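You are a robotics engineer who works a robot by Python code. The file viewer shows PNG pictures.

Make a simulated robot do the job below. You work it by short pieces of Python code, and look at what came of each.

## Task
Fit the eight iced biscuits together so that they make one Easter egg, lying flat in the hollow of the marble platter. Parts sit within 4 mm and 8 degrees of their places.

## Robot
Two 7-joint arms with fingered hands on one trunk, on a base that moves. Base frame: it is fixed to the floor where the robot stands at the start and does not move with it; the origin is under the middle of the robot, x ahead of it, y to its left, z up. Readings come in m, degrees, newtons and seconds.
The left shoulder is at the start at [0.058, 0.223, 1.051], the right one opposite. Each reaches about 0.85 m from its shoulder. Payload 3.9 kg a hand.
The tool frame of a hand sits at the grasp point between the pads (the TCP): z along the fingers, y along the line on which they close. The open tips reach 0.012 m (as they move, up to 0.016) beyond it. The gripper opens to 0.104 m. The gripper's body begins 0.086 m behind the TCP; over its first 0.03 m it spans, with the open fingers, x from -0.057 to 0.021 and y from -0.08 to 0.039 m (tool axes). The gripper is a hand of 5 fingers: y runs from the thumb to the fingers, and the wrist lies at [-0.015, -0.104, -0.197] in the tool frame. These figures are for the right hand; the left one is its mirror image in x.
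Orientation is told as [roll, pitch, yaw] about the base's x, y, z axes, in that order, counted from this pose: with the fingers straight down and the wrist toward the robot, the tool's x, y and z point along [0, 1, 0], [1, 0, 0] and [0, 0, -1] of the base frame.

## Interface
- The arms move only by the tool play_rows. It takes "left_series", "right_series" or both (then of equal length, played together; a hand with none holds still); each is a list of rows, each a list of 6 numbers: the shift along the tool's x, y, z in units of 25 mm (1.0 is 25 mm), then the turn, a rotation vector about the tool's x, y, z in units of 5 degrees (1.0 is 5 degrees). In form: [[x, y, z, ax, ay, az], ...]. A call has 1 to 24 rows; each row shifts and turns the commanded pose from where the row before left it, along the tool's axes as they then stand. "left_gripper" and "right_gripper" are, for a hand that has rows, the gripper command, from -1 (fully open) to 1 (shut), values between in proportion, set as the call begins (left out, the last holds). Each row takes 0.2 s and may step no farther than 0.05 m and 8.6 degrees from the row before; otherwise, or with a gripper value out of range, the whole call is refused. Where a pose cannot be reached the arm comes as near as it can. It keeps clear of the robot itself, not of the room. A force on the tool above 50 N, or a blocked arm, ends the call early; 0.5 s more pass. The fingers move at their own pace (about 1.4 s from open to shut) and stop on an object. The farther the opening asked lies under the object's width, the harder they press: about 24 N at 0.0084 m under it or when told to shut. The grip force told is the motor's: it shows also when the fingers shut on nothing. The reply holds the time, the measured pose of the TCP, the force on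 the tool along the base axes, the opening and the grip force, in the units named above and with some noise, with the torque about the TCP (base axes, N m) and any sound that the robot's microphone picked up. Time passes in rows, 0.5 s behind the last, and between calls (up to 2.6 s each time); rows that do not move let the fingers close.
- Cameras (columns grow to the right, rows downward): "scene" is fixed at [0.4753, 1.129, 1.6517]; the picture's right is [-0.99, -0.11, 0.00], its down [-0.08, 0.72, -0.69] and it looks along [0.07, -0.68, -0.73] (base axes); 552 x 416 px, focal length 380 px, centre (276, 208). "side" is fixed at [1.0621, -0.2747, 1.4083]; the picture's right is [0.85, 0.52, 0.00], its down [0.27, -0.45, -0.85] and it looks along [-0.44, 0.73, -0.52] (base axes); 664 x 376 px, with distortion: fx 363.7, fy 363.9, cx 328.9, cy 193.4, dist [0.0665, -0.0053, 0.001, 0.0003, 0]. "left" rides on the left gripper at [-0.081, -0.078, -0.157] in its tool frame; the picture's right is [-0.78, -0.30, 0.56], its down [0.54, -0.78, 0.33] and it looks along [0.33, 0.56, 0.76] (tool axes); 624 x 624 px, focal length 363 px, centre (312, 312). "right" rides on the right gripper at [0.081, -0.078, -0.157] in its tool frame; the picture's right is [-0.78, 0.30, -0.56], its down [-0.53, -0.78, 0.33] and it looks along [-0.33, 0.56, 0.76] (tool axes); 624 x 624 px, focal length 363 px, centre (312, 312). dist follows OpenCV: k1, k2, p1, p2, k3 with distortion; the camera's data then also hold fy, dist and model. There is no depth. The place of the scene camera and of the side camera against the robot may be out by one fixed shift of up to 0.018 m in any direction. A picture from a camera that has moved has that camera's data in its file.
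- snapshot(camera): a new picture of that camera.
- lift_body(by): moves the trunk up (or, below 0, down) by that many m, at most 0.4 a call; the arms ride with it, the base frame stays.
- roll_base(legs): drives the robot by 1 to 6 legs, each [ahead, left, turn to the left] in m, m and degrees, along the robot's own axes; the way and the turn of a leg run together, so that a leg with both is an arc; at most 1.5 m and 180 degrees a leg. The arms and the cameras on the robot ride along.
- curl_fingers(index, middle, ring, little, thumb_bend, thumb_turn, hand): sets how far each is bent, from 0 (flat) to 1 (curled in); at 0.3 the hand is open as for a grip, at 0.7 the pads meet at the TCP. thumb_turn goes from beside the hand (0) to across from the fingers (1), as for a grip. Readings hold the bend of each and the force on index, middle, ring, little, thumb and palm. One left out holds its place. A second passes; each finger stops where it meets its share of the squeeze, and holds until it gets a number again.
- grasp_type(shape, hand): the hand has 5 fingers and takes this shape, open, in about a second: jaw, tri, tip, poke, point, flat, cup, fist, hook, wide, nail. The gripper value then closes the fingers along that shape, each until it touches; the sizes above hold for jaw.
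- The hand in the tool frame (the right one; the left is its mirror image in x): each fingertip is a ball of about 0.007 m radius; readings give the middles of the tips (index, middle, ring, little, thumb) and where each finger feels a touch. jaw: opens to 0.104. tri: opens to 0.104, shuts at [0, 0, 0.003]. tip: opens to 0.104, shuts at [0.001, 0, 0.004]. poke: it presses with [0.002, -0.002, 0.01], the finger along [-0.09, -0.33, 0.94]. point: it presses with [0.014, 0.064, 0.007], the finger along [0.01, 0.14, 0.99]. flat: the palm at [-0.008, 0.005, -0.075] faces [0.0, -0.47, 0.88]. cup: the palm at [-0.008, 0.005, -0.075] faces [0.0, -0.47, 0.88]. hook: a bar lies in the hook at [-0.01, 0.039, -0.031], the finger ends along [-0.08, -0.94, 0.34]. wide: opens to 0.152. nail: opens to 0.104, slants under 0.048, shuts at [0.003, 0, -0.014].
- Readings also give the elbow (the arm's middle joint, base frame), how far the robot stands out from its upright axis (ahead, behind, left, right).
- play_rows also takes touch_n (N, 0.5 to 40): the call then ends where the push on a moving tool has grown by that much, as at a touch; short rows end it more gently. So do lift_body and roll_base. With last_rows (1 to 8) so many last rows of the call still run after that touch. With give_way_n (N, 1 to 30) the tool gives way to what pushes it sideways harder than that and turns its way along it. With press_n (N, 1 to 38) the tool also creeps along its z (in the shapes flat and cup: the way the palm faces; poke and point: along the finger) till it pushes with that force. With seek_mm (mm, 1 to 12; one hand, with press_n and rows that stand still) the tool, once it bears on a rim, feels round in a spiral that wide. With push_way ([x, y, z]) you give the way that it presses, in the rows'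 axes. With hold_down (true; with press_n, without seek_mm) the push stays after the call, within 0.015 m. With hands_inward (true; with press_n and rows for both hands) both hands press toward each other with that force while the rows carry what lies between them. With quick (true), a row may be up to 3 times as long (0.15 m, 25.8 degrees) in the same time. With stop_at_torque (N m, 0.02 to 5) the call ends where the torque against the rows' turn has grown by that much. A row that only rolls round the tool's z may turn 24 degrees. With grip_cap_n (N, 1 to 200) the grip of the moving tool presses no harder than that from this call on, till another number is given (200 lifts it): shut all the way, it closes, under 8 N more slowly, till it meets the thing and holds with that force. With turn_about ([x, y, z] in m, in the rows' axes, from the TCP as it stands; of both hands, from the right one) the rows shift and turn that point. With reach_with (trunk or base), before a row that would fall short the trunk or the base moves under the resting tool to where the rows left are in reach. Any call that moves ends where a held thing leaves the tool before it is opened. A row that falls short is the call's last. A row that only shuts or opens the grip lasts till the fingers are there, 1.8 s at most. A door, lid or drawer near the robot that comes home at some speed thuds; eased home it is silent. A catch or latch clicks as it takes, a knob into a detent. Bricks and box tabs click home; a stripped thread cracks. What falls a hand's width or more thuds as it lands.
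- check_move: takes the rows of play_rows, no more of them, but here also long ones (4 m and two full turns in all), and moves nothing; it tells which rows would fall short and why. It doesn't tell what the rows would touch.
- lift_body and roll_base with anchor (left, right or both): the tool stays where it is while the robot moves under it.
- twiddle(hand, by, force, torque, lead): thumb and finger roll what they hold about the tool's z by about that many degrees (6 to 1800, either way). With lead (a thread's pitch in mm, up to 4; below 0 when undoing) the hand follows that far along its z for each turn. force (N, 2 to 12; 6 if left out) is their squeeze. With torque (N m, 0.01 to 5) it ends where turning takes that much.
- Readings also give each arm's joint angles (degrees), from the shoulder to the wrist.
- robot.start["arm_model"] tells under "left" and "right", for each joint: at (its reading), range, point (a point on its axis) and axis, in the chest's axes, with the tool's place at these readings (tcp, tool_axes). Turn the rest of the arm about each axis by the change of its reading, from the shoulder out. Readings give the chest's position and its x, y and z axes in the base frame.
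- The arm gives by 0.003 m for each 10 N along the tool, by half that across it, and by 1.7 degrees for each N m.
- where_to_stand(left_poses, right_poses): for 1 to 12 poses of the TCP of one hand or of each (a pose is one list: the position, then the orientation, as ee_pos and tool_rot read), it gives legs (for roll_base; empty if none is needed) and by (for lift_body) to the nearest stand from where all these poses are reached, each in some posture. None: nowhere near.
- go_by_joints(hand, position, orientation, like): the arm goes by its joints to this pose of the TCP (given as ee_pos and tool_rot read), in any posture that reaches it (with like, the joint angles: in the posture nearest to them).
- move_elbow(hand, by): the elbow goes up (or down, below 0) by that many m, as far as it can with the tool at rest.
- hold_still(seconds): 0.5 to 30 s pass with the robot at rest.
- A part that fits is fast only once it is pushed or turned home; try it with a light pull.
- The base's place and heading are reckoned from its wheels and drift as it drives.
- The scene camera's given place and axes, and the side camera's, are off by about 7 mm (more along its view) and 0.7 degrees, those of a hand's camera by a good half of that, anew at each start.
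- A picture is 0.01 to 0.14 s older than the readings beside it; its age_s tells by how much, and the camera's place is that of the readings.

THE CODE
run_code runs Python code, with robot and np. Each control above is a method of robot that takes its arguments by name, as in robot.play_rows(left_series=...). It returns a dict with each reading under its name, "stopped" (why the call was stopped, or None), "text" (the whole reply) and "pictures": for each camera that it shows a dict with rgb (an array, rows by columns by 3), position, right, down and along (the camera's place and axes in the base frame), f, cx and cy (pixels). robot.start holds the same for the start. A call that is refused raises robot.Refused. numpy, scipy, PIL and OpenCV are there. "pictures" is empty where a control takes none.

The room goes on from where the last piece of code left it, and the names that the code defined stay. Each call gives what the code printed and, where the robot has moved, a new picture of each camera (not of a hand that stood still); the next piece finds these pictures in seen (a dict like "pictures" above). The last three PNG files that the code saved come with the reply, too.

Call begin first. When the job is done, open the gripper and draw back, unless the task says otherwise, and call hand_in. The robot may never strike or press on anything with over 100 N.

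Request:
begin()

```text
The code runs in /workdir/runs/start0.
time_s: 0.0
left_ee_pos: [0.4204, 0.4534, 1.0924]
left_tool_rot: [-0.1, 0.0, 0.1]
left_ft_force: [-0.2, -0.5, 0.3]
left_ft_torque: [-0.01, -0.01, -0.04]
left_width: 0.1038
left_gripper_force: 0.2
left_shape: jaw
left_bend: [0.3, 0.3, 0.3, 0.3, 0.3, 0.97]
left_finger forces: [0.0, 0.0, 0.0, 0.1, 0.0, 0.0]
left_fingertips: [[-0.0061, 0.0577, 0.0027], [0.0107, 0.0591, 0.0046], [0.0278, 0.0606, -0.0002], [0.0431, 0.0576, -0.019], [-0.0002, -0.0591, 0.0017]]
left_joint angles: [80.3, 69.4, -12.4, 102.1, 76.7, -115.3, 17.3]
left_elbow: [0.1758, 0.5291, 1.03]
right_ee_pos: [0.3013, 0.0368, 1.1909]
right_tool_rot: [-0.1, 0.0, 0.0]
right_ft_force: [0.2, -0.1, -0.6]
right_ft_torque: [0.0, 0.0, 0.05]
right_width: 0.1037
right_gripper_force: 0.1
right_shape: jaw
right_bend: [0.3, 0.3, 0.3, 0.3, 0.3, 0.97]
right_finger forces: [0.0, 0.0, 0.0, 0.0, 0.1, 0.1]
right_fingertips: [[0.0057, 0.0589, 0.003], [-0.0112, 0.0586, 0.0036], [-0.028, 0.0591, -0.0004], [-0.0424, 0.0566, -0.0189], [-0.0004, -0.0586, 0.0017]]
right_joint angles: [155.6, 12.2, -76.5, 99.4, -68.2, 103.4, -87.9]
right_elbow: [0.2376, -0.2766, 1.3216]
trunk travel left (down, up): [-0.175, 0.216]
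robot x, y, heading: [0.0006, -0.0003, 0.0]
stands out: [0.497, 0.424, 0.601, 0.33]
chest position: [0.019, 0.0022, 1.0576]
chest axes: [[0.9859, -0.0004, -0.1673], [0.0, 1.0, -0.0021], [0.1673, 0.0021, 0.9859]]
at 0 s; pictures: scene, right, left, side
```

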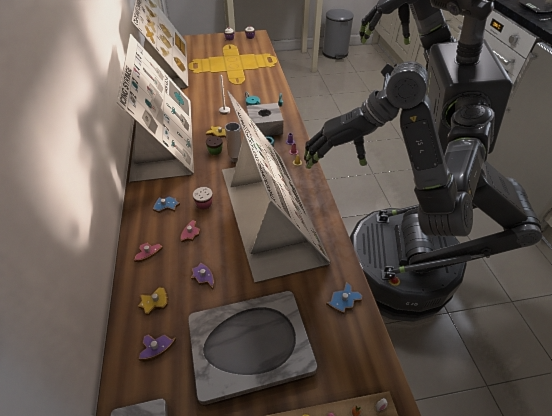

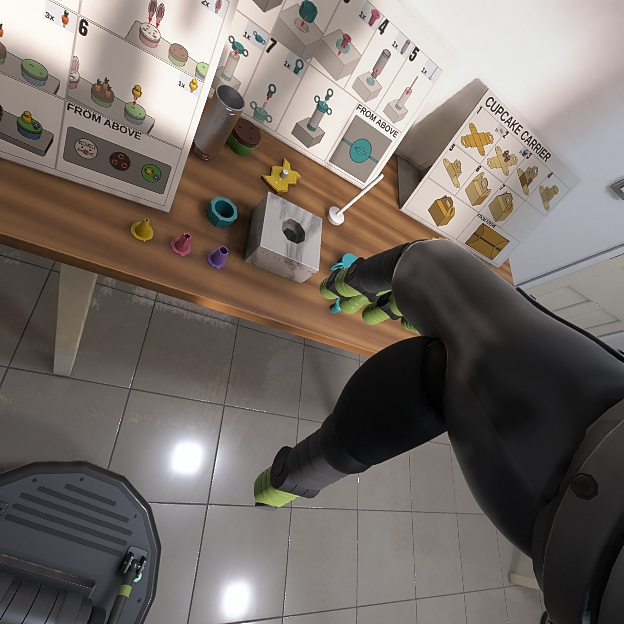

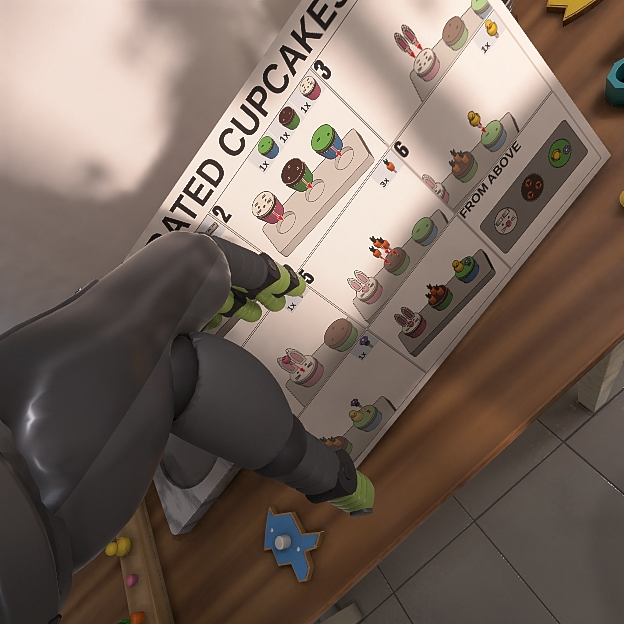

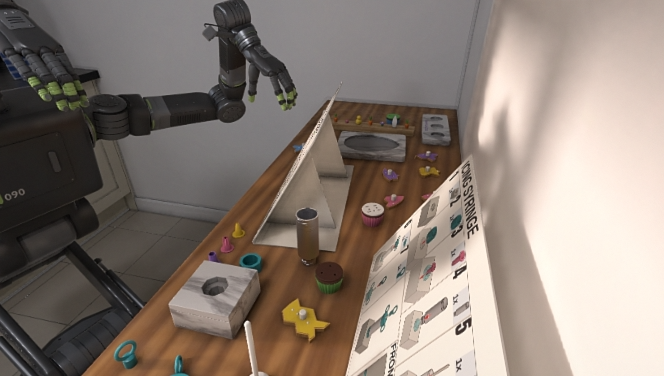

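```python
import numpy as np, cv2, os, json
from PIL import Image
print(robot.start.keys())
for k,v in robot.start['pictures'].items():
    print(k,{a:(b if a!='rgb' else b.shape) for a,b in v.items()})
print(robot.start['arm_model'])
def save(img,name,s=1,box=None):
    if box is not None:
        img=img[box[1]:box[3],box[0]:box[2]]
    if s!=1: img=cv2.resize(img,None,fx=s,fy=s,interpolation=cv2.INTER_CUBIC)
    Image.fromarray(img).save(name)
P=robot.start['pictures']
save(P['scene']['rgb'],'a.png',3,(60,0,420,416))
save(P['side']['rgb'],'b.png',3,(100,60,560,376))
print(os.getcwd(), os.listdir('.'))
```

```text
dict_keys(['stopped', 'text', 'time_s', 'left_ee_pos', 'left_tool_rot', 'left_ft_force', 'left_ft_torque', 'left_width', 'left_gripper_force', 'left_shape', 'left_bend', 'left_finger forces', 'left_fingertips', 'left_joint angles', 'left_elbow', 'right_ee_pos', 'right_tool_rot', 'right_ft_force', 'right_ft_torque', 'right_width', 'right_gripper_force', 'right_shape', 'right_bend', 'right_finger forces', 'right_fingertips', 'right_joint angles', 'right_elbow', 'trunk travel left (down, up)', 'robot x, y, heading', 'stands out', 'chest position', 'chest axes', 'pictures', 'arm_model'])
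scene {'position': array([0.4753, 1.129 , 1.6517]), 'right': array([-0.9944, -0.1054,  0.    ]), 'down': array([-0.0766,  0.7229, -0.6867]), 'along': array([ 0.0724, -0.6829, -0.7269]), 'f': 380.4, 'cx': 276.0, 'cy': 208.0, 'age_s': 0.117, 'rgb': (416, 552, 3)}
right {'position': array([0.2225, 0.1194, 1.3474]), 'right': array([ 0.2952, -0.7763,  0.557 ]), 'down': array([-0.7785, -0.5334, -0.3309]), 'along': array([ 0.554 , -0.3359, -0.7617]), 'f': 362.7, 'cx': 312.0, 'cy': 312.0, 'age_s': 0.093, 'rgb': (624, 624, 3)}
left {'position': array([0.3431, 0.3717, 1.2493]), 'right': array([-0.2956, -0.7765, -0.5564]), 'down': array([-0.7757,  0.535 , -0.3347]), 'along': array([ 0.5576,  0.3327, -0.7606]), 'f': 362.7, 'cx': 312.0, 'cy': 312.0, 'age_s': 0.088, 'rgb': (624, 624, 3)}
side {'position': array([ 1.0621, -0.2747,  1.4083]), 'right': array([0.8534, 0.5213, 0.    ]), 'down': array([ 0.2727, -0.4463, -0.8523]), 'along': array([-0.4443,  0.7273, -0.523 ]), 'f': 363.7, 'cx': 328.9, 'cy': 193.4, 'fy': 363.9, 'dist': array([ 0.0665, -0.0053,  0.001 ,  0.0003,  0.    ]), 'model': 'radial', 'age_s': 0.118, 'rgb': (376, 664, 3)}
{'left': {'at': [80.31, 69.4, -12.42, 102.08, 76.66, -115.34, 17.31], 'range': [[-66.0, 170.0], [-23.0, 147.0], [-147.0, 147.0], [2.0, 144.0], [-164.0, 164.0], [-115.0, 115.0], [-172.0, 172.0]], 'point': [[0.0391, 0.1513, 0.0008], [0.039, 0.2208, 0.001], [0.0731, 0.3129, -0.0046], [0.1598, 0.526, 0.0009], [0.1954, 0.5177, 0.0927], [0.2533, 0.4618, 0.2819], [0.2933, 0.462, 0.2442]], 'axis': [[0.0004, -1.0, -0.0021], [0.1675, -0.002, 0.9859], [-0.3466, -0.9363, 0.057], [0.8653, -0.3426, -0.3659], [-0.2816, 0.2717, -0.9203], [-0.2039, -0.9541, -0.2194], [-0.7269, -0.0025, 0.6867]], 'slides': [False, False, False, False, False, False, False], 'tcp': [0.3892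, 0.4475, 0.1049], 'tool_axes': [[-0.0005, 1.0, 0.0032], [0.9859, -0.0001, 0.1673], [0.1673, 0.0032, -0.9859]]}, 'right': {'at': [155.61, 12.25, -76.49, 99.43, -68.19, 103.37, -87.95], 'range': [[-66.0, 170.0], [-23.0, 147.0], [-147.0, 147.0], [2.0, 144.0], [-164.0, 164.0], [-115.0, 115.0], [-172.0, 172.0]], 'point': [[0.0392, -0.1557, 0.0002], [0.0392, -0.2253, 0.0001], [0.0788, -0.2463, 0.0875], [0.1686, -0.2763, 0.2973], [0.1575, -0.1834, 0.329], [0.118, 0.0164, 0.3571], [0.1579, 0.0166, 0.3193]], 'axis': [[0.0004, -1.0, -0.0021], [0.9111, 0.0012, -0.4122], [0.4029, -0.2139, 0.8899], [-0.9062, -0.2294, 0.3551], [-0.1924, 0.9718, 0.1366], [-0.6862, -0.0337, -0.7266], [0.7269, 0.0025, -0.6867]], 'slides': [False, False, False, False, False, False, False], 'tcp': [0.2539, 0.0321, 0.1802], 'tool_axes': [[-0.0004, 1.0, 0.0033], [0.9859, -0.0002, 0.1673], [0.1673, 0.0033, -0.9859]]}}
/workdir/runs/start0 ['now.json', '.link', '.new', 'a.png', '.mark', '.shown', 'printed.txt', 'pics', 'b.png']
at 0 s; pictures: a.png, b.png
```

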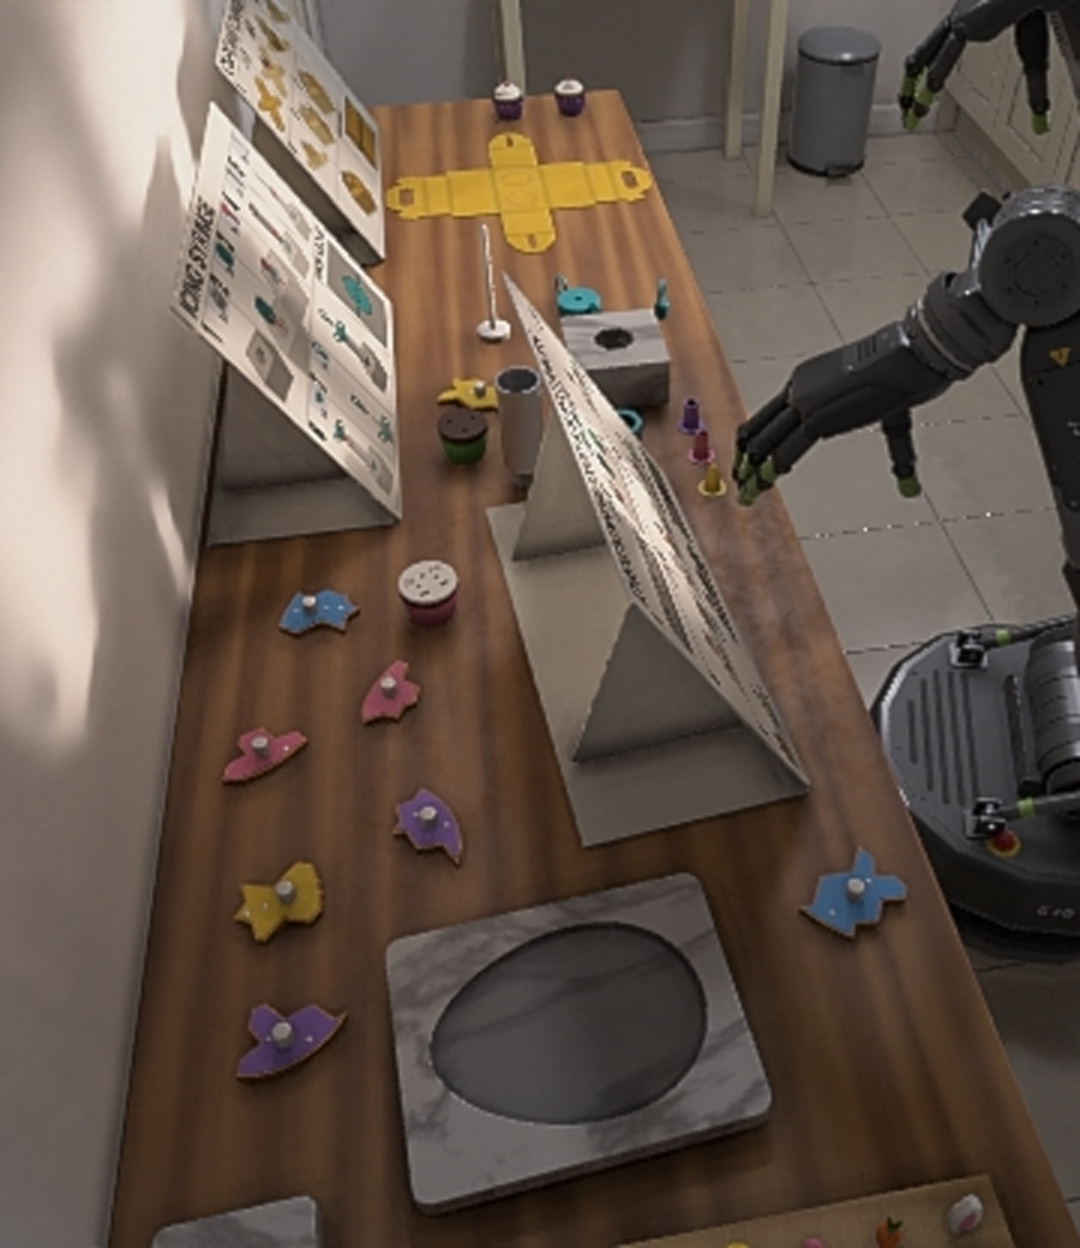

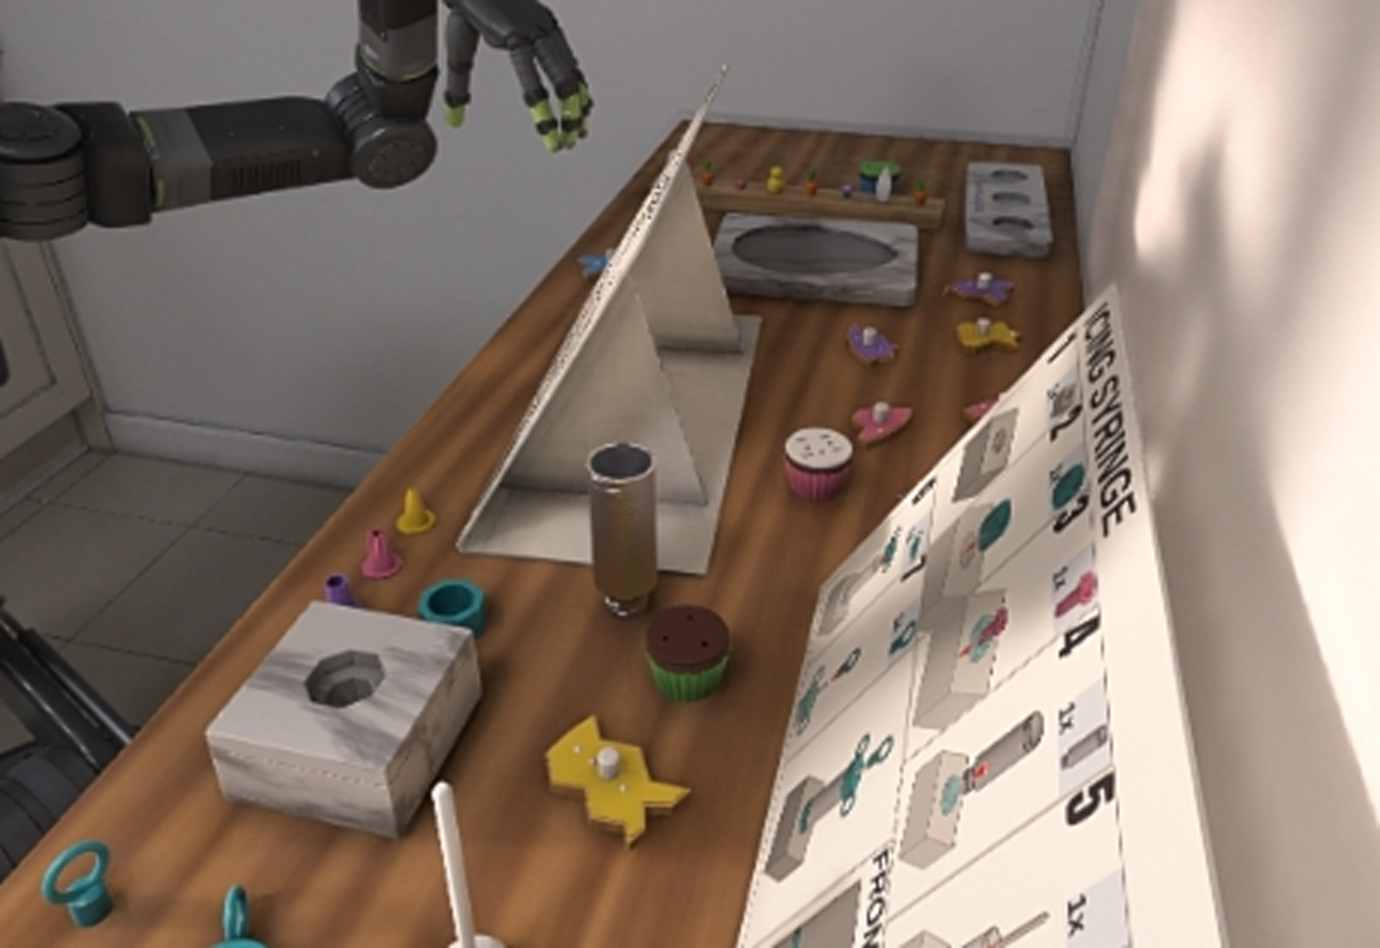

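```python
def ray(c,uv):
    u,v=uv
    if 'dist' in c:
        K=np.array([[c['f'],0,c['cx']],[0,c['fy'],c['cy']],[0,0,1]])
        x,y=cv2.undistortPoints(np.array([[[u,v]]],float),K,np.array(c['dist']))[0,0]
    else:
        x,y=(u-c['cx'])/c['f'],(v-c['cy'])/c['f']
    d=x*np.array(c['right'])+y*np.array(c['down'])+np.array(c['along'])
    return np.array(c['position']),d/np.linalg.norm(d)
def tri(obs):
    A=np.zeros((3,3));b=np.zeros(3)
    R=[ray(c,uv) for c,uv in obs]
    for o,d in R:
        M=np.eye(3)-np.outer(d,d);A+=M;b+=M@o
    p=np.linalg.solve(A,b)
    return p,[np.linalg.norm(np.cross(p-o,d)) for o,d in R]
def onz(c,uv,z):
    o,d=ray(c,uv);return o+d*(z-o[2])/d[2]
def proj(c,p):
    p=np.atleast_2d(p)-np.array(c['position'])
    z=p@c['along'];x=p@c['right']/z;y=p@c['down']/z
    if 'dist' in c:
        k1,k2,p1,p2,k3=c['dist'];r2=x*x+y*y;s=1+k1*r2+k2*r2**2
        x,y=x*s+2*p1*x*y+p2*(r2+2*x*x),y*s+p1*(r2+2*y*y)+2*p2*x*y
    return np.stack([x*c['f']+c['cx'],y*c.get('fy',c['f'])+c['cy']],-1)
np.set_printoptions(precision=4,suppress=True,linewidth=150)
sc=lambda u,v:((u+.5)/3+60,(v+.5)/3)
sd=lambda u,v:((u+.5)/3+100,(v+.5)/3+60)
S=P['scene'];D=P['side']
for n,a,b in [('yB',(479,386),(608,757)),('pinkA',(388,683),(882,409)),('purA',(428,813),(870,333)),('yA',(286,887),(984,323)),('purB',(282,1031),(985,277)),
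  ('boardcorner',(487,508),(706,574)),('boardcorner2',(584,846),(761,318)),('boardtop1',(503,272),(724,66)),('tube',(518,378),(621,461)),('cup',(428,578),(818,445)),('choc',(463,423),(689,633)),('syr_top',(171,313),(1116,285))]:
    print(n,tri([(S,sc(*a)),(D,sd(*b))]))
```

```text
yB (array([0.7866, 0.0737, 0.8944]), [np.float64(0.0077982243028691545), np.float64(0.007798224302869214)])
pinkA (array([0.7749, 0.5142, 0.894 ]), [np.float64(0.0074181741026554055), np.float64(0.007418174102655236)])
purA (array([0.7085, 0.6424, 0.8936]), [np.float64(0.0073863007827966445), np.float64(0.007386300782796504)])
yA (array([0.799 , 0.718 , 0.8944]), [np.float64(0.007505062112909854), np.float64(0.007505062112909878)])
purB (array([0.7652, 0.8258, 0.8938]), [np.float64(0.006550511850391931), np.float64(0.006550511850391883)])
boardcorner (array([0.7423, 0.2601, 0.8768]), [np.float64(0.008900421949386839), np.float64(0.008900421949386951)])
boardcorner2 (array([0.5833, 0.6487, 0.8751]), [np.float64(0.00700341604991008), np.float64(0.007003416049910096)])
boardtop1 (array([0.6743, 0.3841, 1.2137]), [np.float64(0.014255016756114878), np.float64(0.014255016756114777)])
tube (array([0.7091, 0.2051, 0.9996]), [np.float64(0.008495055128321915), np.float64(0.008495055128321964)])
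cup (array([0.7633, 0.4041, 0.9152]), [np.float64(0.007811944617829858), np.float64(0.007811944617829795)])
choc (array([0.7833, 0.1683, 0.9131]), [np.float64(0.008931851506957461), np.float64(0.008931851506957734)])
syr_top (array([0.9691, 0.3295, 1.1362]), [np.float64(0.006891917094458604), np.float64(0.006891917094458296)])
at 0 s; pictures: none, as the robot has not moved
```

```python
def ortho(c,z,xr,yr,res=0.001):
    # image: rows = x descending (up is +x), cols = y descending (left is +y)
    xs=np.arange(xr[1],xr[0],-res);ys=np.arange(yr[1],yr[0],-res)
    X,Y=np.meshgrid(xs,ys,indexing='ij')
    pts=np.stack([X,Y,np.full_like(X,z)],-1).reshape(-1,3)
    uv=proj(c,pts)
    bad=((pts-np.array(c['position']))@c['along'])<0.01
    uv[bad]=-100
    uv=(uv-0.5).reshape(X.shape+(2,)).astype(np.float32)
    return cv2.remap(c['rgb'],uv[...,0],uv[...,1],cv2.INTER_CUBIC)
def grid(img,xr,yr,res,step=0.1):
    img=img.copy()
    for x in np.arange(np.ceil(xr[0]/step)*step,xr[1],step):
        r=int(round((xr[1]-x)/res));img[max(r,0):r+1]=img[max(r,0):r+1]//2+100
        cv2.putText(img,'%.2f'%x,(2,r-2),0,0.45,(0,255,255),1)
    for y in np.arange(np.ceil(yr[0]/step)*step,yr[1],step):
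        c=int(round((yr[1]-y)/res));img[:,max(c,0):c+1]=img[:,max(c,0):c+1]//2+100
        cv2.putText(img,'%.2f'%y,(c+2,12),0,0.45,(0,255,255),1)
    return img
xr=(0.25,1.05);yr=(-0.3,1.2)
save(grid(ortho(S,0.875,xr,yr),xr,yr,0.001),'a.png')
save(grid(ortho(D,0.875,xr,yr),xr,yr,0.001),'b.png')
save(grid(ortho(P['right'],0.875,xr,yr)//2+ortho(P['left'],0.875,xr,yr)//2,xr,yr,0.001),'c.png')
```

```text
at 0 s; pictures: a.png, b.png, c.png
```

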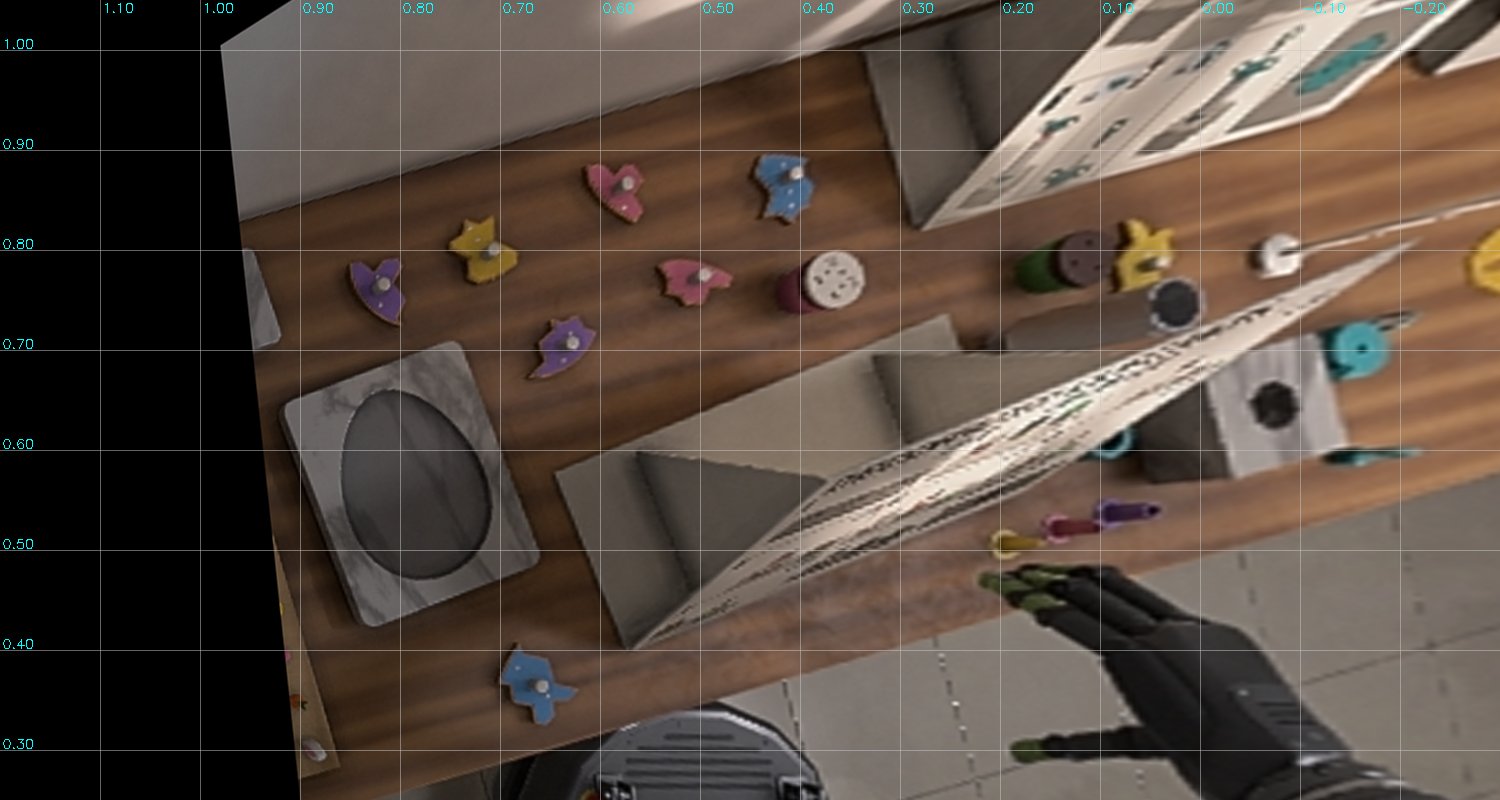

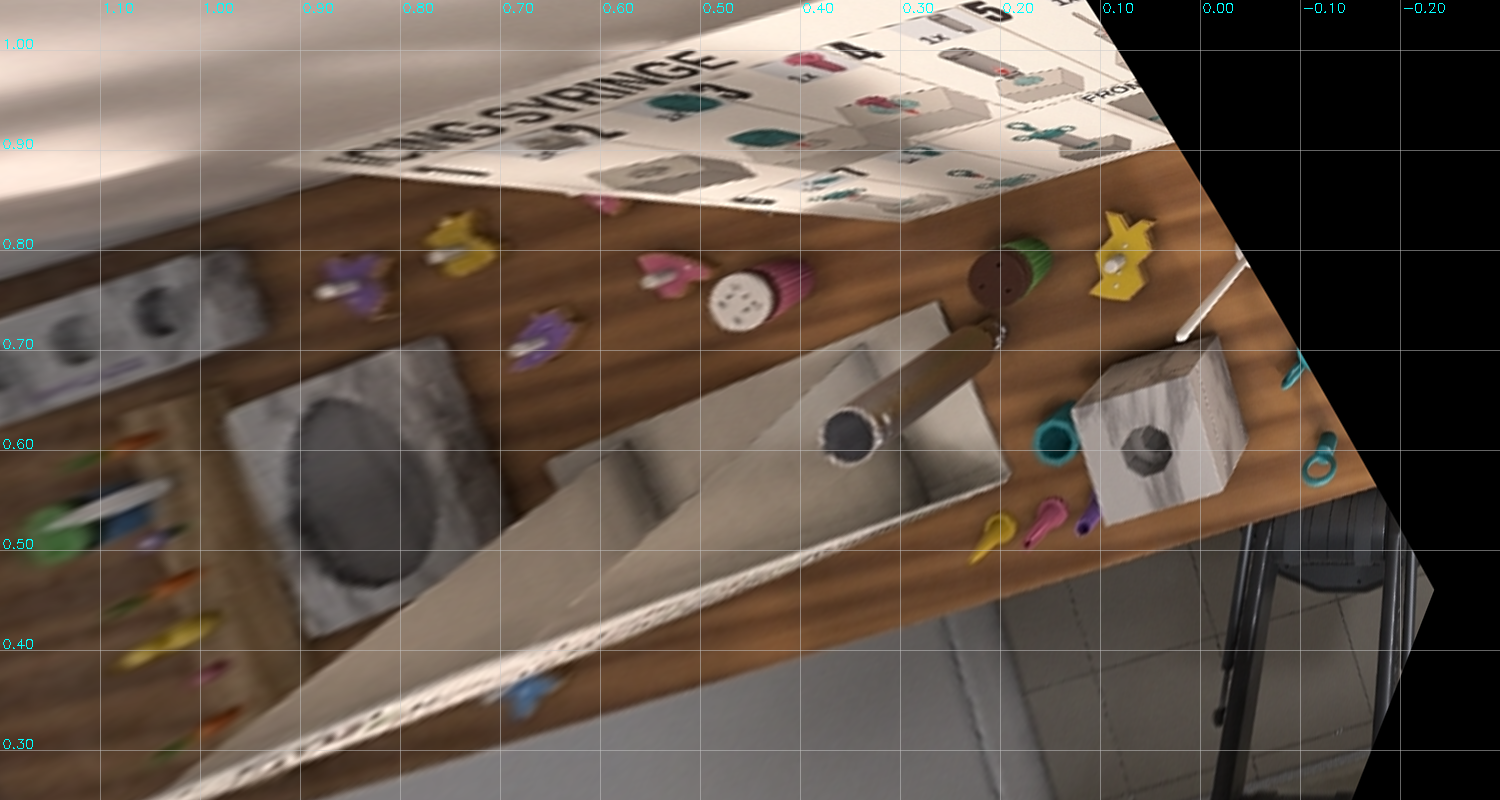

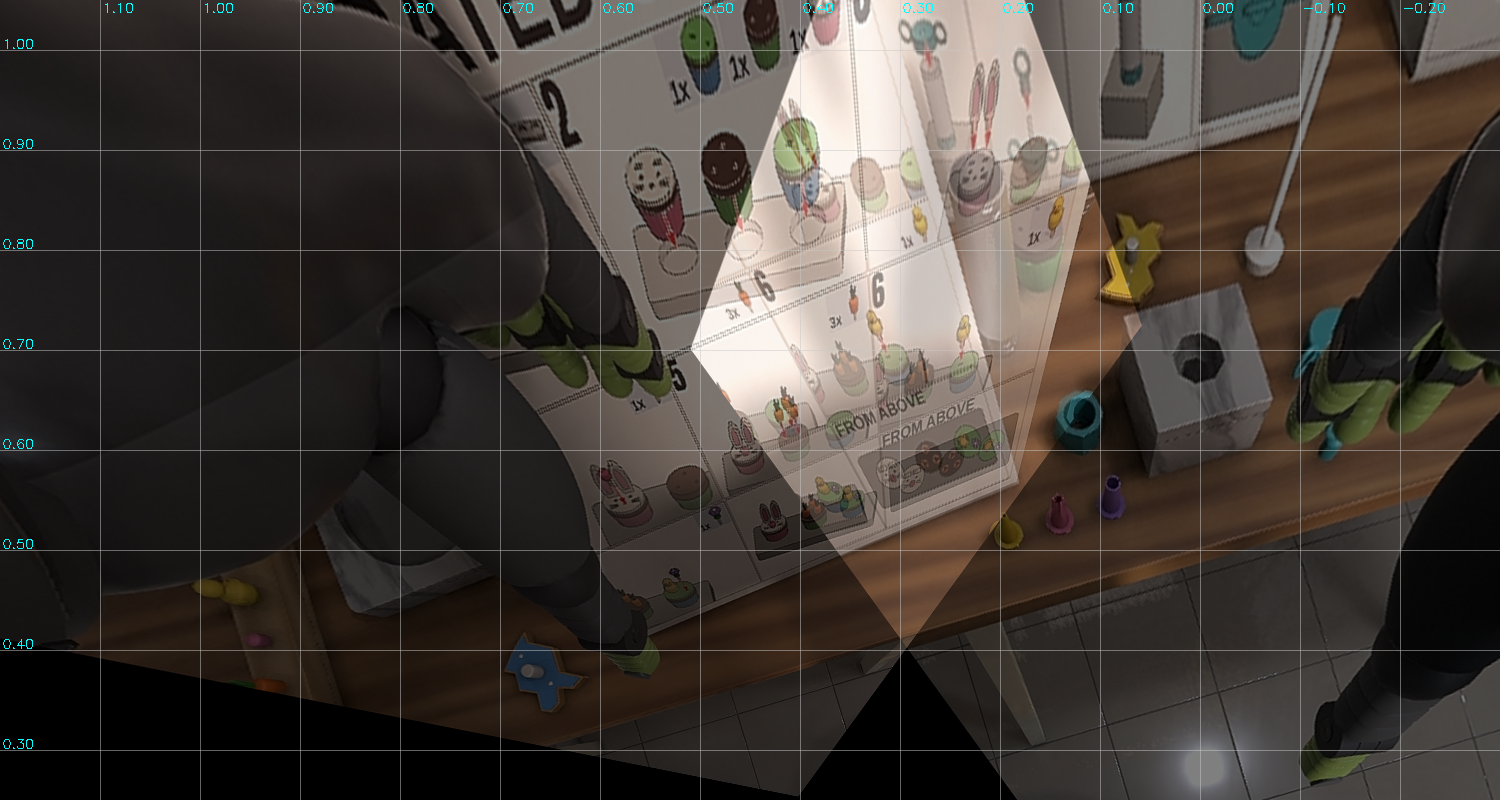

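```python
import time
from scipy.spatial.transform import Rotation as Ro
R0=np.array([[0,1,0],[1,0,0],[0,0,-1.]]).T
def rpy2R(r): return Ro.from_euler('xyz',r,degrees=True).as_matrix()@R0
def R2rpy(R): return Ro.from_matrix(R@R0.T).as_euler('xyz',degrees=True)
AM=robot.start['arm_model']
def fk(h,q,rd):
    m=AM[h];R=np.eye(3);t=np.zeros(3);pts=[]
    for i in range(7):
        p=np.array(m['point'][i]);a=np.array(m['axis'][i]);a=a/np.linalg.norm(a)
        pts.append(R@p+t)
        Ri=Ro.from_rotvec(a*np.radians(q[i]-m['at'][i])).as_matrix()
        t=R@(p-Ri@p)+t;R=R@Ri
    tcp=R@np.array(m['tcp'])+t;Rt=R@np.array(m['tool_axes']).T
    C=np.array(rd['chest axes']).T;c=np.array(rd['chest position'])
    return C@tcp+c,C@Rt,np.array(pts)@C.T+c
st=robot.start
for h in ['left','right']:
    p,R,pts=fk(h,st[h+'_joint angles'],st);print(p,R2rpy(R),st[h+'_ee_pos']);print(pts)
save(P['left']['rgb'],'a.png',2)
save(P['right']['rgb'],'b.png',2)
save(S['rgb'],'c.png',5,(200,80,350,300))
```

```text
[0.4203 0.4496 1.0951] [ 0.0515 -0.043  -0.0627] [0.4204, 0.4534, 1.0924]
[[0.0577 0.1535 1.0515]
 [0.0576 0.223  1.0516]
 [0.0903 0.3151 1.0402]
 [0.1767 0.5281 1.0306]
 [0.2271 0.52   1.1152]
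 [0.3158 0.4644 1.2922]
 [0.349  0.4645 1.2484]]
[0.2995 0.0347 1.1926] [ 0.0542  0.0082 -0.0663] [0.3013, 0.0368, 1.1909]
[[ 0.0577 -0.1535  1.0516]
 [ 0.0577 -0.2231  1.0516]
 [ 0.1114 -0.2439  1.1312]
 [ 0.235  -0.2733  1.3231]
 [ 0.2294 -0.1803  1.356 ]
 [ 0.1952  0.0196  1.3898]
 [ 0.2282  0.0197  1.3458]]
at 0 s; pictures: a.png, b.png, c.png
```

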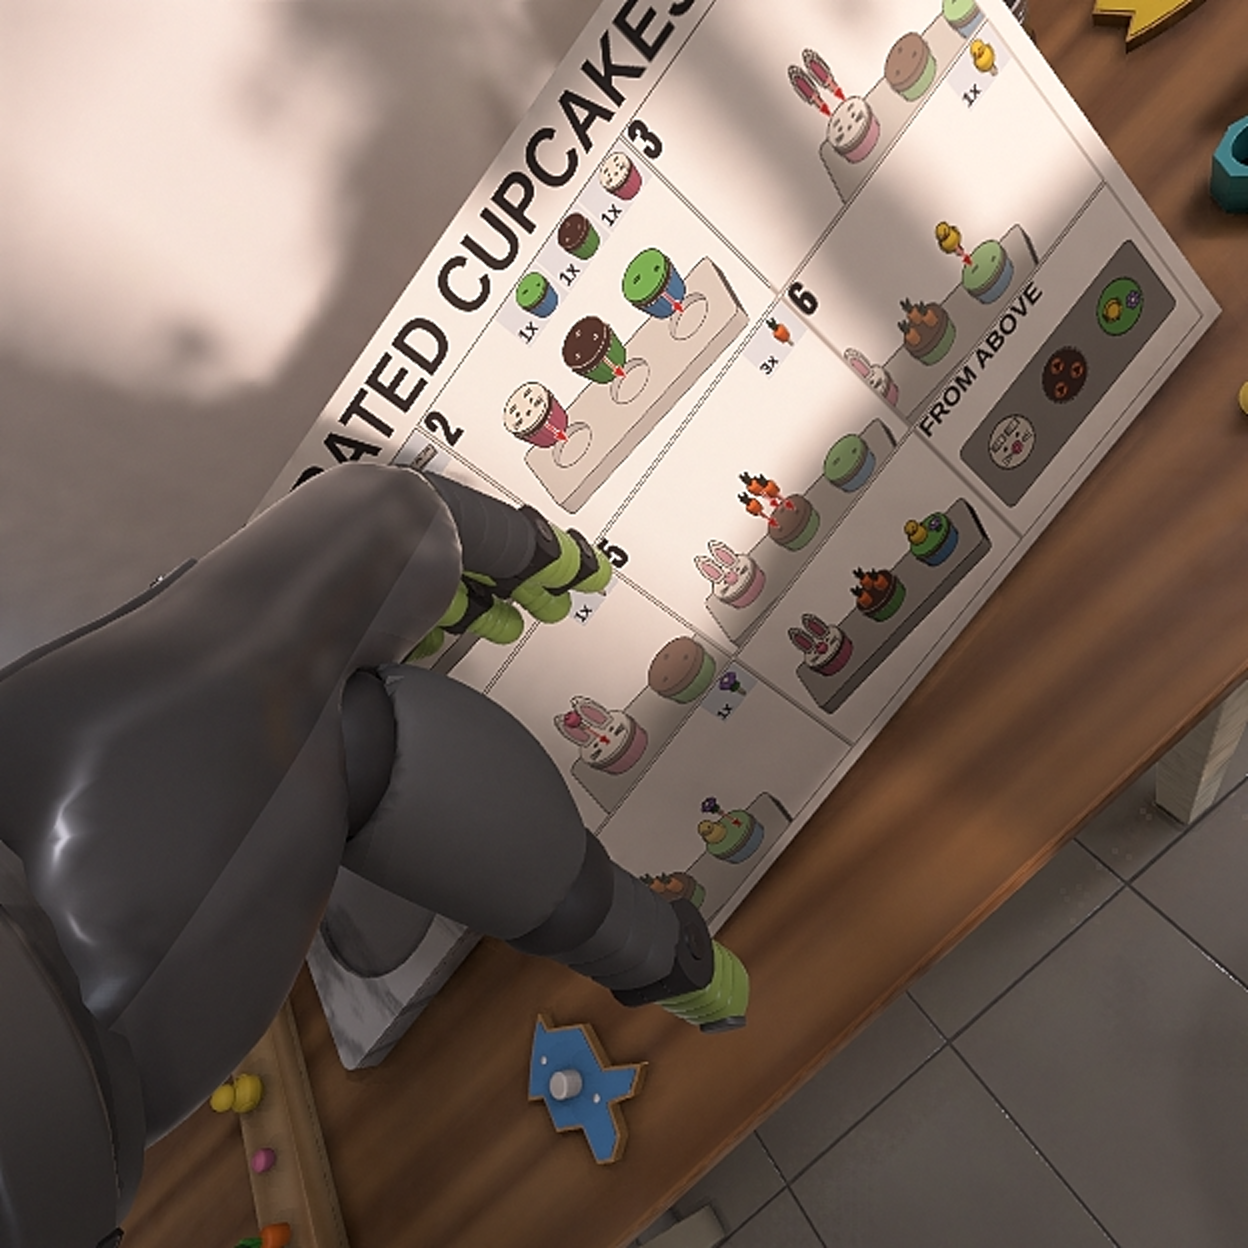

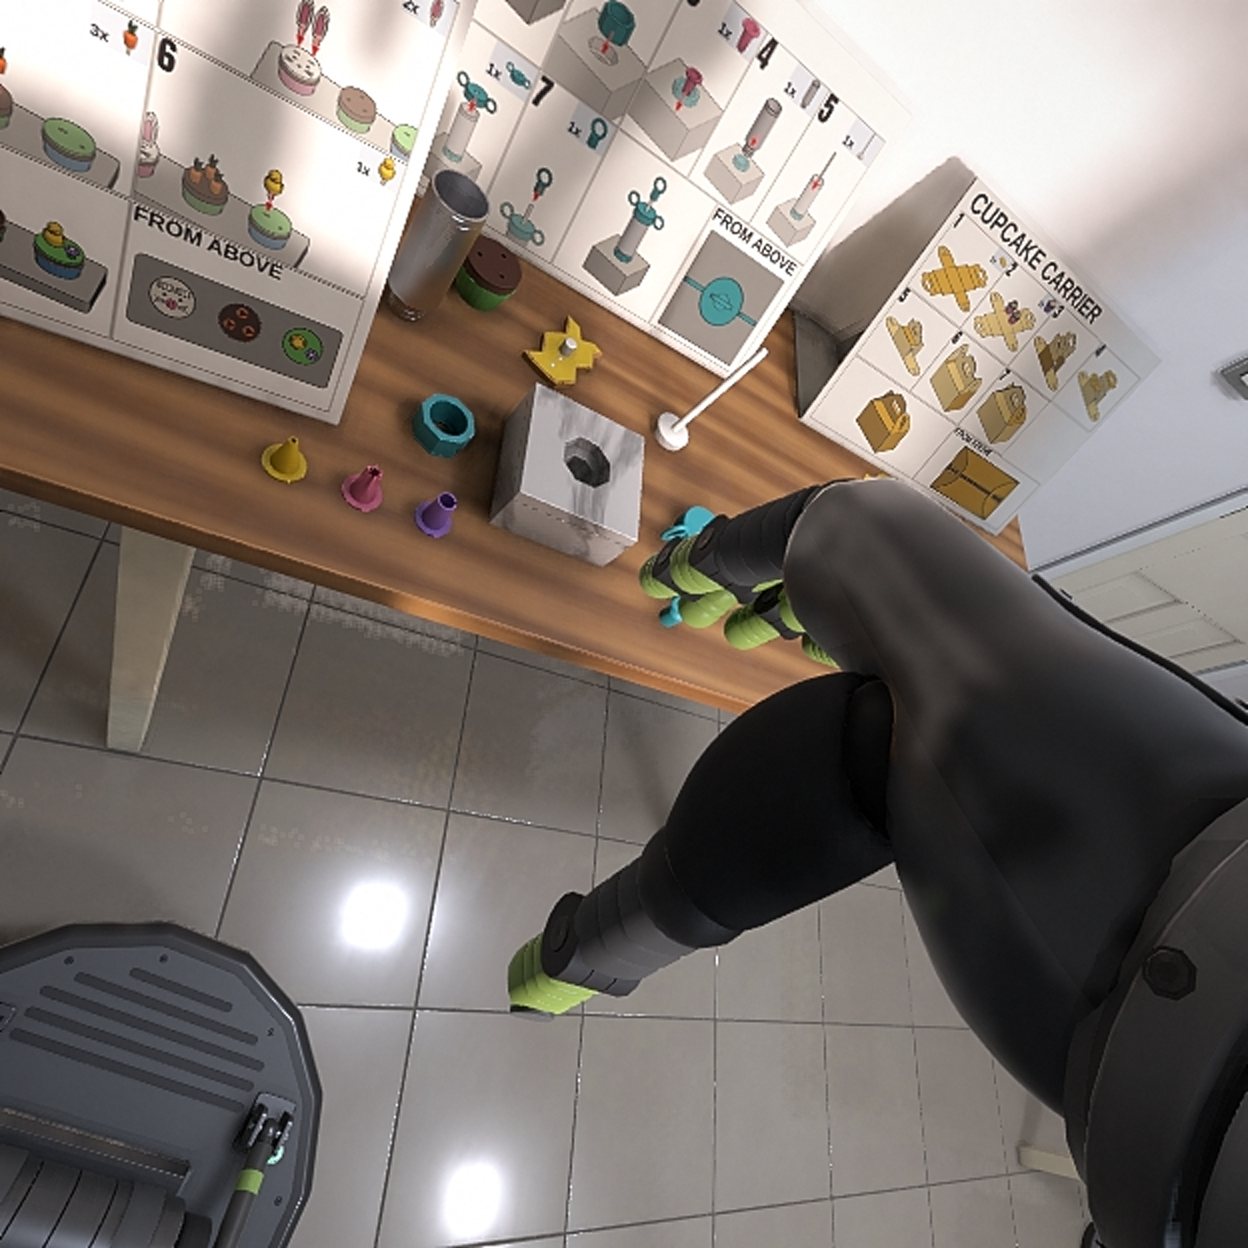

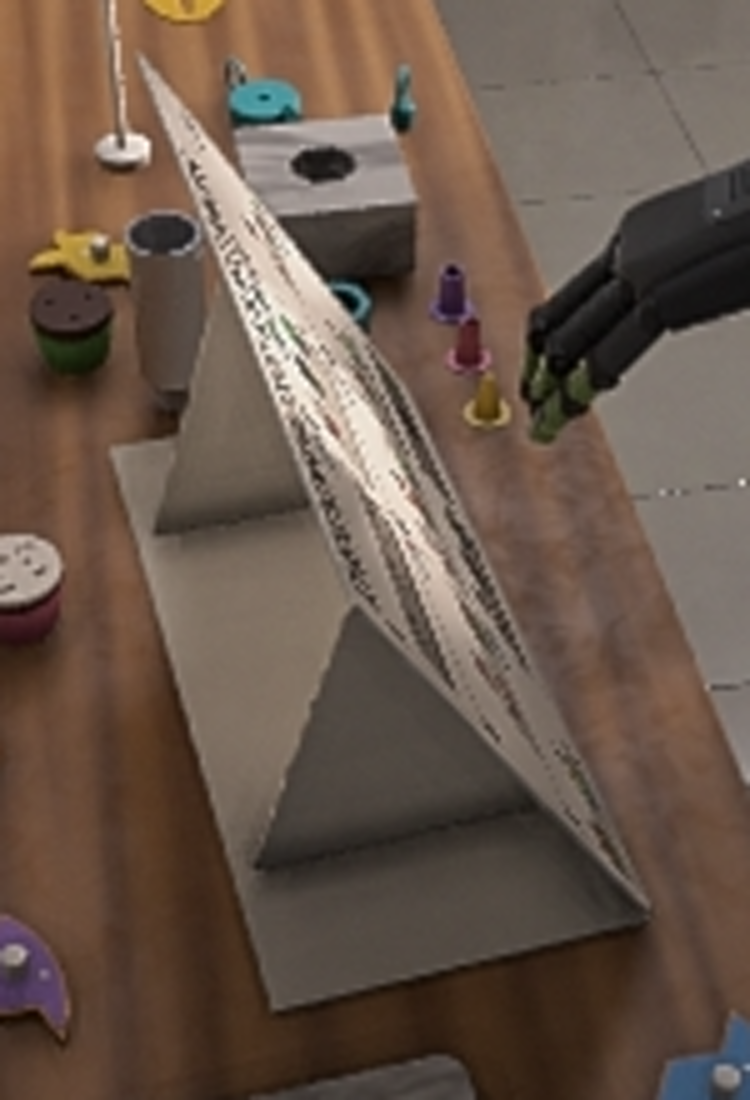

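```python
for n,c,uv in [('leg1',P['right'],(123/2,750/2)),('leg2',P['left'],(690/2,1215/2))]:
    p=onz(c,uv,0);print(n,p)
KEYS=['time_s','robot x, y, heading','chest position','stands out','trunk travel left (down, up)']
LAST={}
def show(r,h=None,extra=True):
    LAST.update({k:v for k,v in r.items() if k not in('pictures',)})
    print('stopped:',r.get('stopped'))
    for hh in ([h] if h else ['left','right']):
        print(hh,'pos',r.get(hh+'_ee_pos'),'rot',r.get(hh+'_tool_rot'),'F',r.get(hh+'_ft_force'),'w',r.get(hh+'_width'),'gf',r.get(hh+'_gripper_force'),'q',r.get(hh+'_joint angles'),'elb',r.get(hh+'_elbow'))
    if extra: print({k:r.get(k) for k in KEYS},r.get('chest axes'))
r=robot.lift_body(by=0.2);show(r);print(r['text'])
```

```text
leg1 [0.463  0.2398 0.    ]
leg2 [0.2264 1.1761 0.    ]
stopped: None
left pos [0.4215, 0.4534, 1.2917] rot [-0.2, -0.2, 0.0] F [0.0, 0.1, -1.0] w 0.1038 gf 0.1 q [72.9, 63.1, -16.1, 95.8, 69.0, -113.1, 13.6] elb [0.1617, 0.5135, 1.2334]
right pos [0.3014, 0.0383, 1.3907] rot [-0.2, 0.1, 0.1] F [0.2, 0.9, 0.3] w 0.1037 gf 0.0 q [132.8, 9.9, -68.9, 96.8, -81.1, 111.2, -90.5] elb [0.2479, -0.2631, 1.4847]
{'time_s': 3.1, 'robot x, y, heading': [0.0006, -0.0003, 0.0], 'chest position': [-0.0275, 0.003, 1.2601], 'stands out': [0.497, 0.315, 0.587, 0.321], 'trunk travel left (down, up)': [-0.375, 0.016]} [[1.0, 0.0, -0.0024], [0.0, 1.0, -0.0022], [0.0024, 0.0022, 1.0]]
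time_s: 3.1
left_ee_pos: [0.4215, 0.4534, 1.2917]
left_tool_rot: [-0.2, -0.2, 0.0]
left_ft_force: [0.0, 0.1, -1.0]
left_ft_torque: [0.0, 0.03, 0.0]
left_width: 0.1038
left_gripper_force: 0.1
left_shape: jaw
left_bend: [0.3, 0.3, 0.3, 0.3, 0.3, 0.97]
left_finger forces: [0.0, 0.0, 0.0, 0.0, 0.1, 0.0]
left_fingertips: [[-0.0061, 0.0577, 0.0027], [0.0107, 0.0591, 0.0046], [0.0278, 0.0606, -0.0002], [0.0431, 0.0576, -0.019], [-0.0002, -0.0591, 0.0017]]
left_joint angles: [72.9, 63.1, -16.1, 95.8, 69.0, -113.1, 13.6]
left_elbow: [0.1617, 0.5135, 1.2334]
right_ee_pos: [0.3014, 0.0383, 1.3907]
right_tool_rot: [-0.2, 0.1, 0.1]
right_ft_force: [0.2, 0.9, 0.3]
right_ft_torque: [-0.02, 0.02, 0.03]
right_width: 0.1037
right_gripper_force: 0.0
right_shape: jaw
right_bend: [0.3, 0.3, 0.3, 0.3, 0.3, 0.97]
right_finger forces: [0.0, 0.0, 0.0, 0.0, 0.1, 0.1]
right_fingertips: [[0.0057, 0.0589, 0.003], [-0.0112, 0.0586, 0.0036], [-0.028, 0.0591, -0.0004], [-0.0424, 0.0566, -0.0189], [-0.0004, -0.0586, 0.0017]]
right_joint angles: [132.8, 9.9, -68.9, 96.8, -81.1, 111.2, -90.5]
right_elbow: [0.2479, -0.2631, 1.4847]
trunk travel left (down, up): [-0.375, 0.016]
robot x, y, heading: [0.0006, -0.0003, 0.0]
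stands out: [0.497, 0.315, 0.587, 0.321]
chest position: [-0.0275, 0.003, 1.2601]
chest axes: [[1.0, 0.0, -0.0024], [0.0, 1.0, -0.0022], [0.0024, 0.0022, 1.0]]
at 3 s; pictures: scene, right, left, side
```

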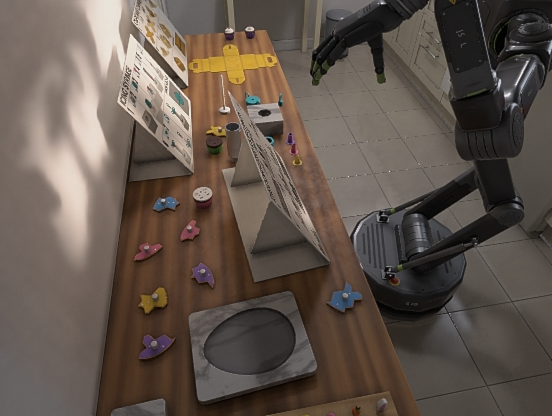

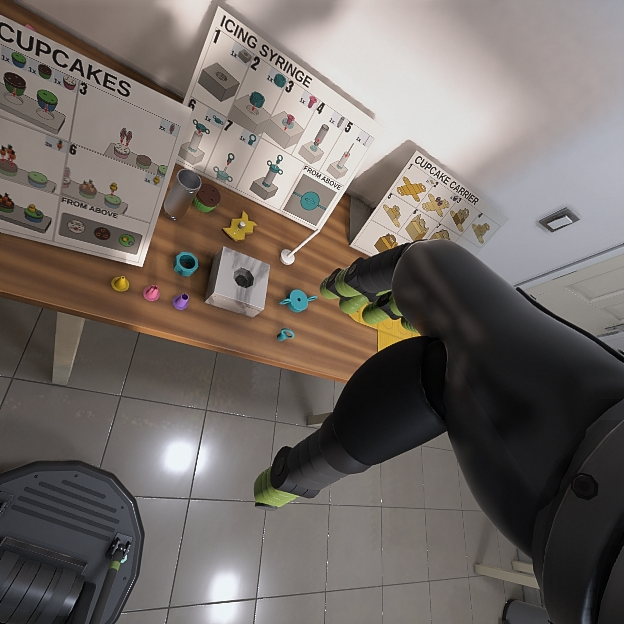

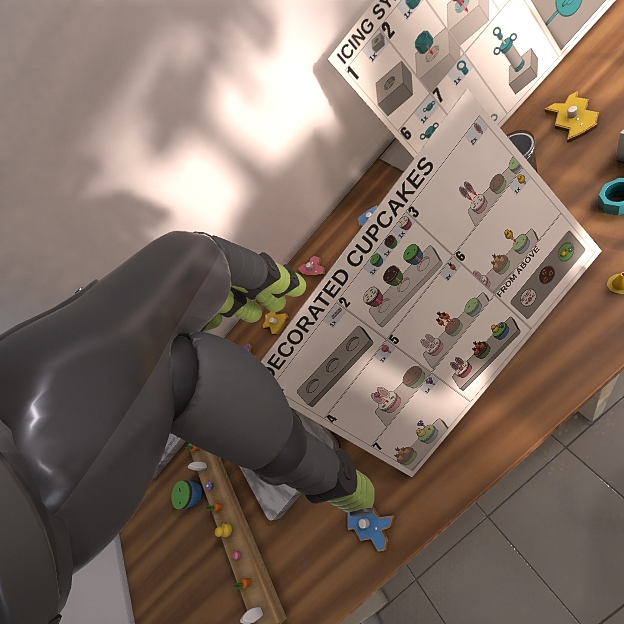

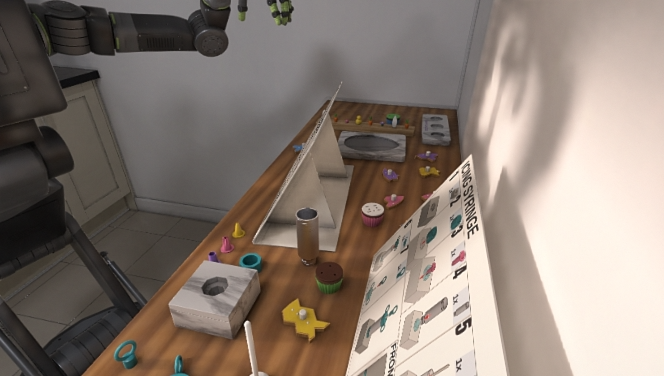

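```python
TH=np.radians(15.1);NV=np.array([np.cos(TH),np.sin(TH),0]);TV=np.array([-np.sin(TH),np.cos(TH),0])
def nt(p): p=np.array(p);return np.array([p[...,0]*NV[0]+p[...,1]*NV[1],p[...,0]*TV[0]+p[...,1]*TV[1],p[...,2]]).T
def unt(n,t,z): return n*NV+t*TV+np.array([0,0,z])
for n,c,uv,z in [('wallfloor1',D,sd(110,450),0),('wallfloor2',D,sd(440,490),0),('tableend1',D,sd(683,120),.872),('tableend2',D,sd(1068,147),.872),('cab',D,sd(0,490),0),
   ('cab2',S,(392,62),0),('cab3',S,(440,110),0),('edge1',S,(265,30),.872),('edge2',S,(420,410),.872),('back1',S,(98,410),.872),('back2',S,(128,185),.872)]:
    print(n,nt(onz(c,uv,z)))
L1=seen['left'];R1=seen['right']
print('sign TR',tri([(L1,(467,90)),(R1,(186,104))]), tri([(L1,(467,90)),(S,sc(503,272))]))
print('sign2 TL',tri([(L1,(328,57)),(R1,(219,6))]))
print('sign BR',tri([(L1,(601,251)),(R1,(141,265))]))
print('yB knob',tri([(L1,(572,109)),(R1,(242,223))]))
print('sign BL',onz(L1,(413,476),0.872))
print('plunger top',tri([(R1,(337,221)),(P['right'],(383,176)),(S,sc(485,226))]),onz(R1,(288,258),0.875))
save(seen['scene']['rgb'],'a.png',3,(280,0,552,340))
save(seen['side']['rgb'],'b.png',3,(0,0,330,376))
```

```text
wallfloor1 [-0.8802  1.0874  0.    ]
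wallfloor2 [-0.0982  1.1519  0.    ]
tableend1 [0.4624 1.118  0.872 ]
tableend2 [1.0503 1.1439 0.872 ]
cab [-0.9912  0.8987  0.    ]
cab2 [-0.8619 -2.2626 -0.    ]
cab3 [-0.9384 -1.4223  0.    ]
edge1 [ 0.4974 -0.9921  0.872 ]
edge2 [0.4522 0.7966 0.872 ]
back1 [1.0493 0.7015 0.872 ]
back2 [1.0594 0.0757 0.872 ]
sign TR (array([0.6962, 0.2457, 1.1413]), [np.float64(0.0006272292787561523), np.float64(0.0006272292787557855)]) (array([0.6949, 0.2461, 1.1416]), [np.float64(4.1995150581216475e-05), np.float64(4.1995150581371245e-05)])
sign2 TL (array([0.975 , 0.3277, 1.131 ]), [np.float64(0.0001804753570377173), np.float64(0.00018047535703779097)])
sign BR (array([0.5696, 0.1854, 0.8806]), [np.float64(0.0016763797057965254), np.float64(0.001676379705796358)])
yB knob (array([0.7905, 0.0727, 0.8942]), [np.float64(0.0008762167952712614), np.float64(0.0008762167952712843)])
sign BL [0.4109 0.5663 0.872 ]
plunger top (array([ 0.7995, -0.0693,  1.028 ]), [np.float64(0.03183583462042559), np.float64(0.017172661310935738), np.float64(0.01555649686512218)]) [ 0.8057 -0.0659  0.875 ]
at 3 s; pictures: a.png, b.png
```

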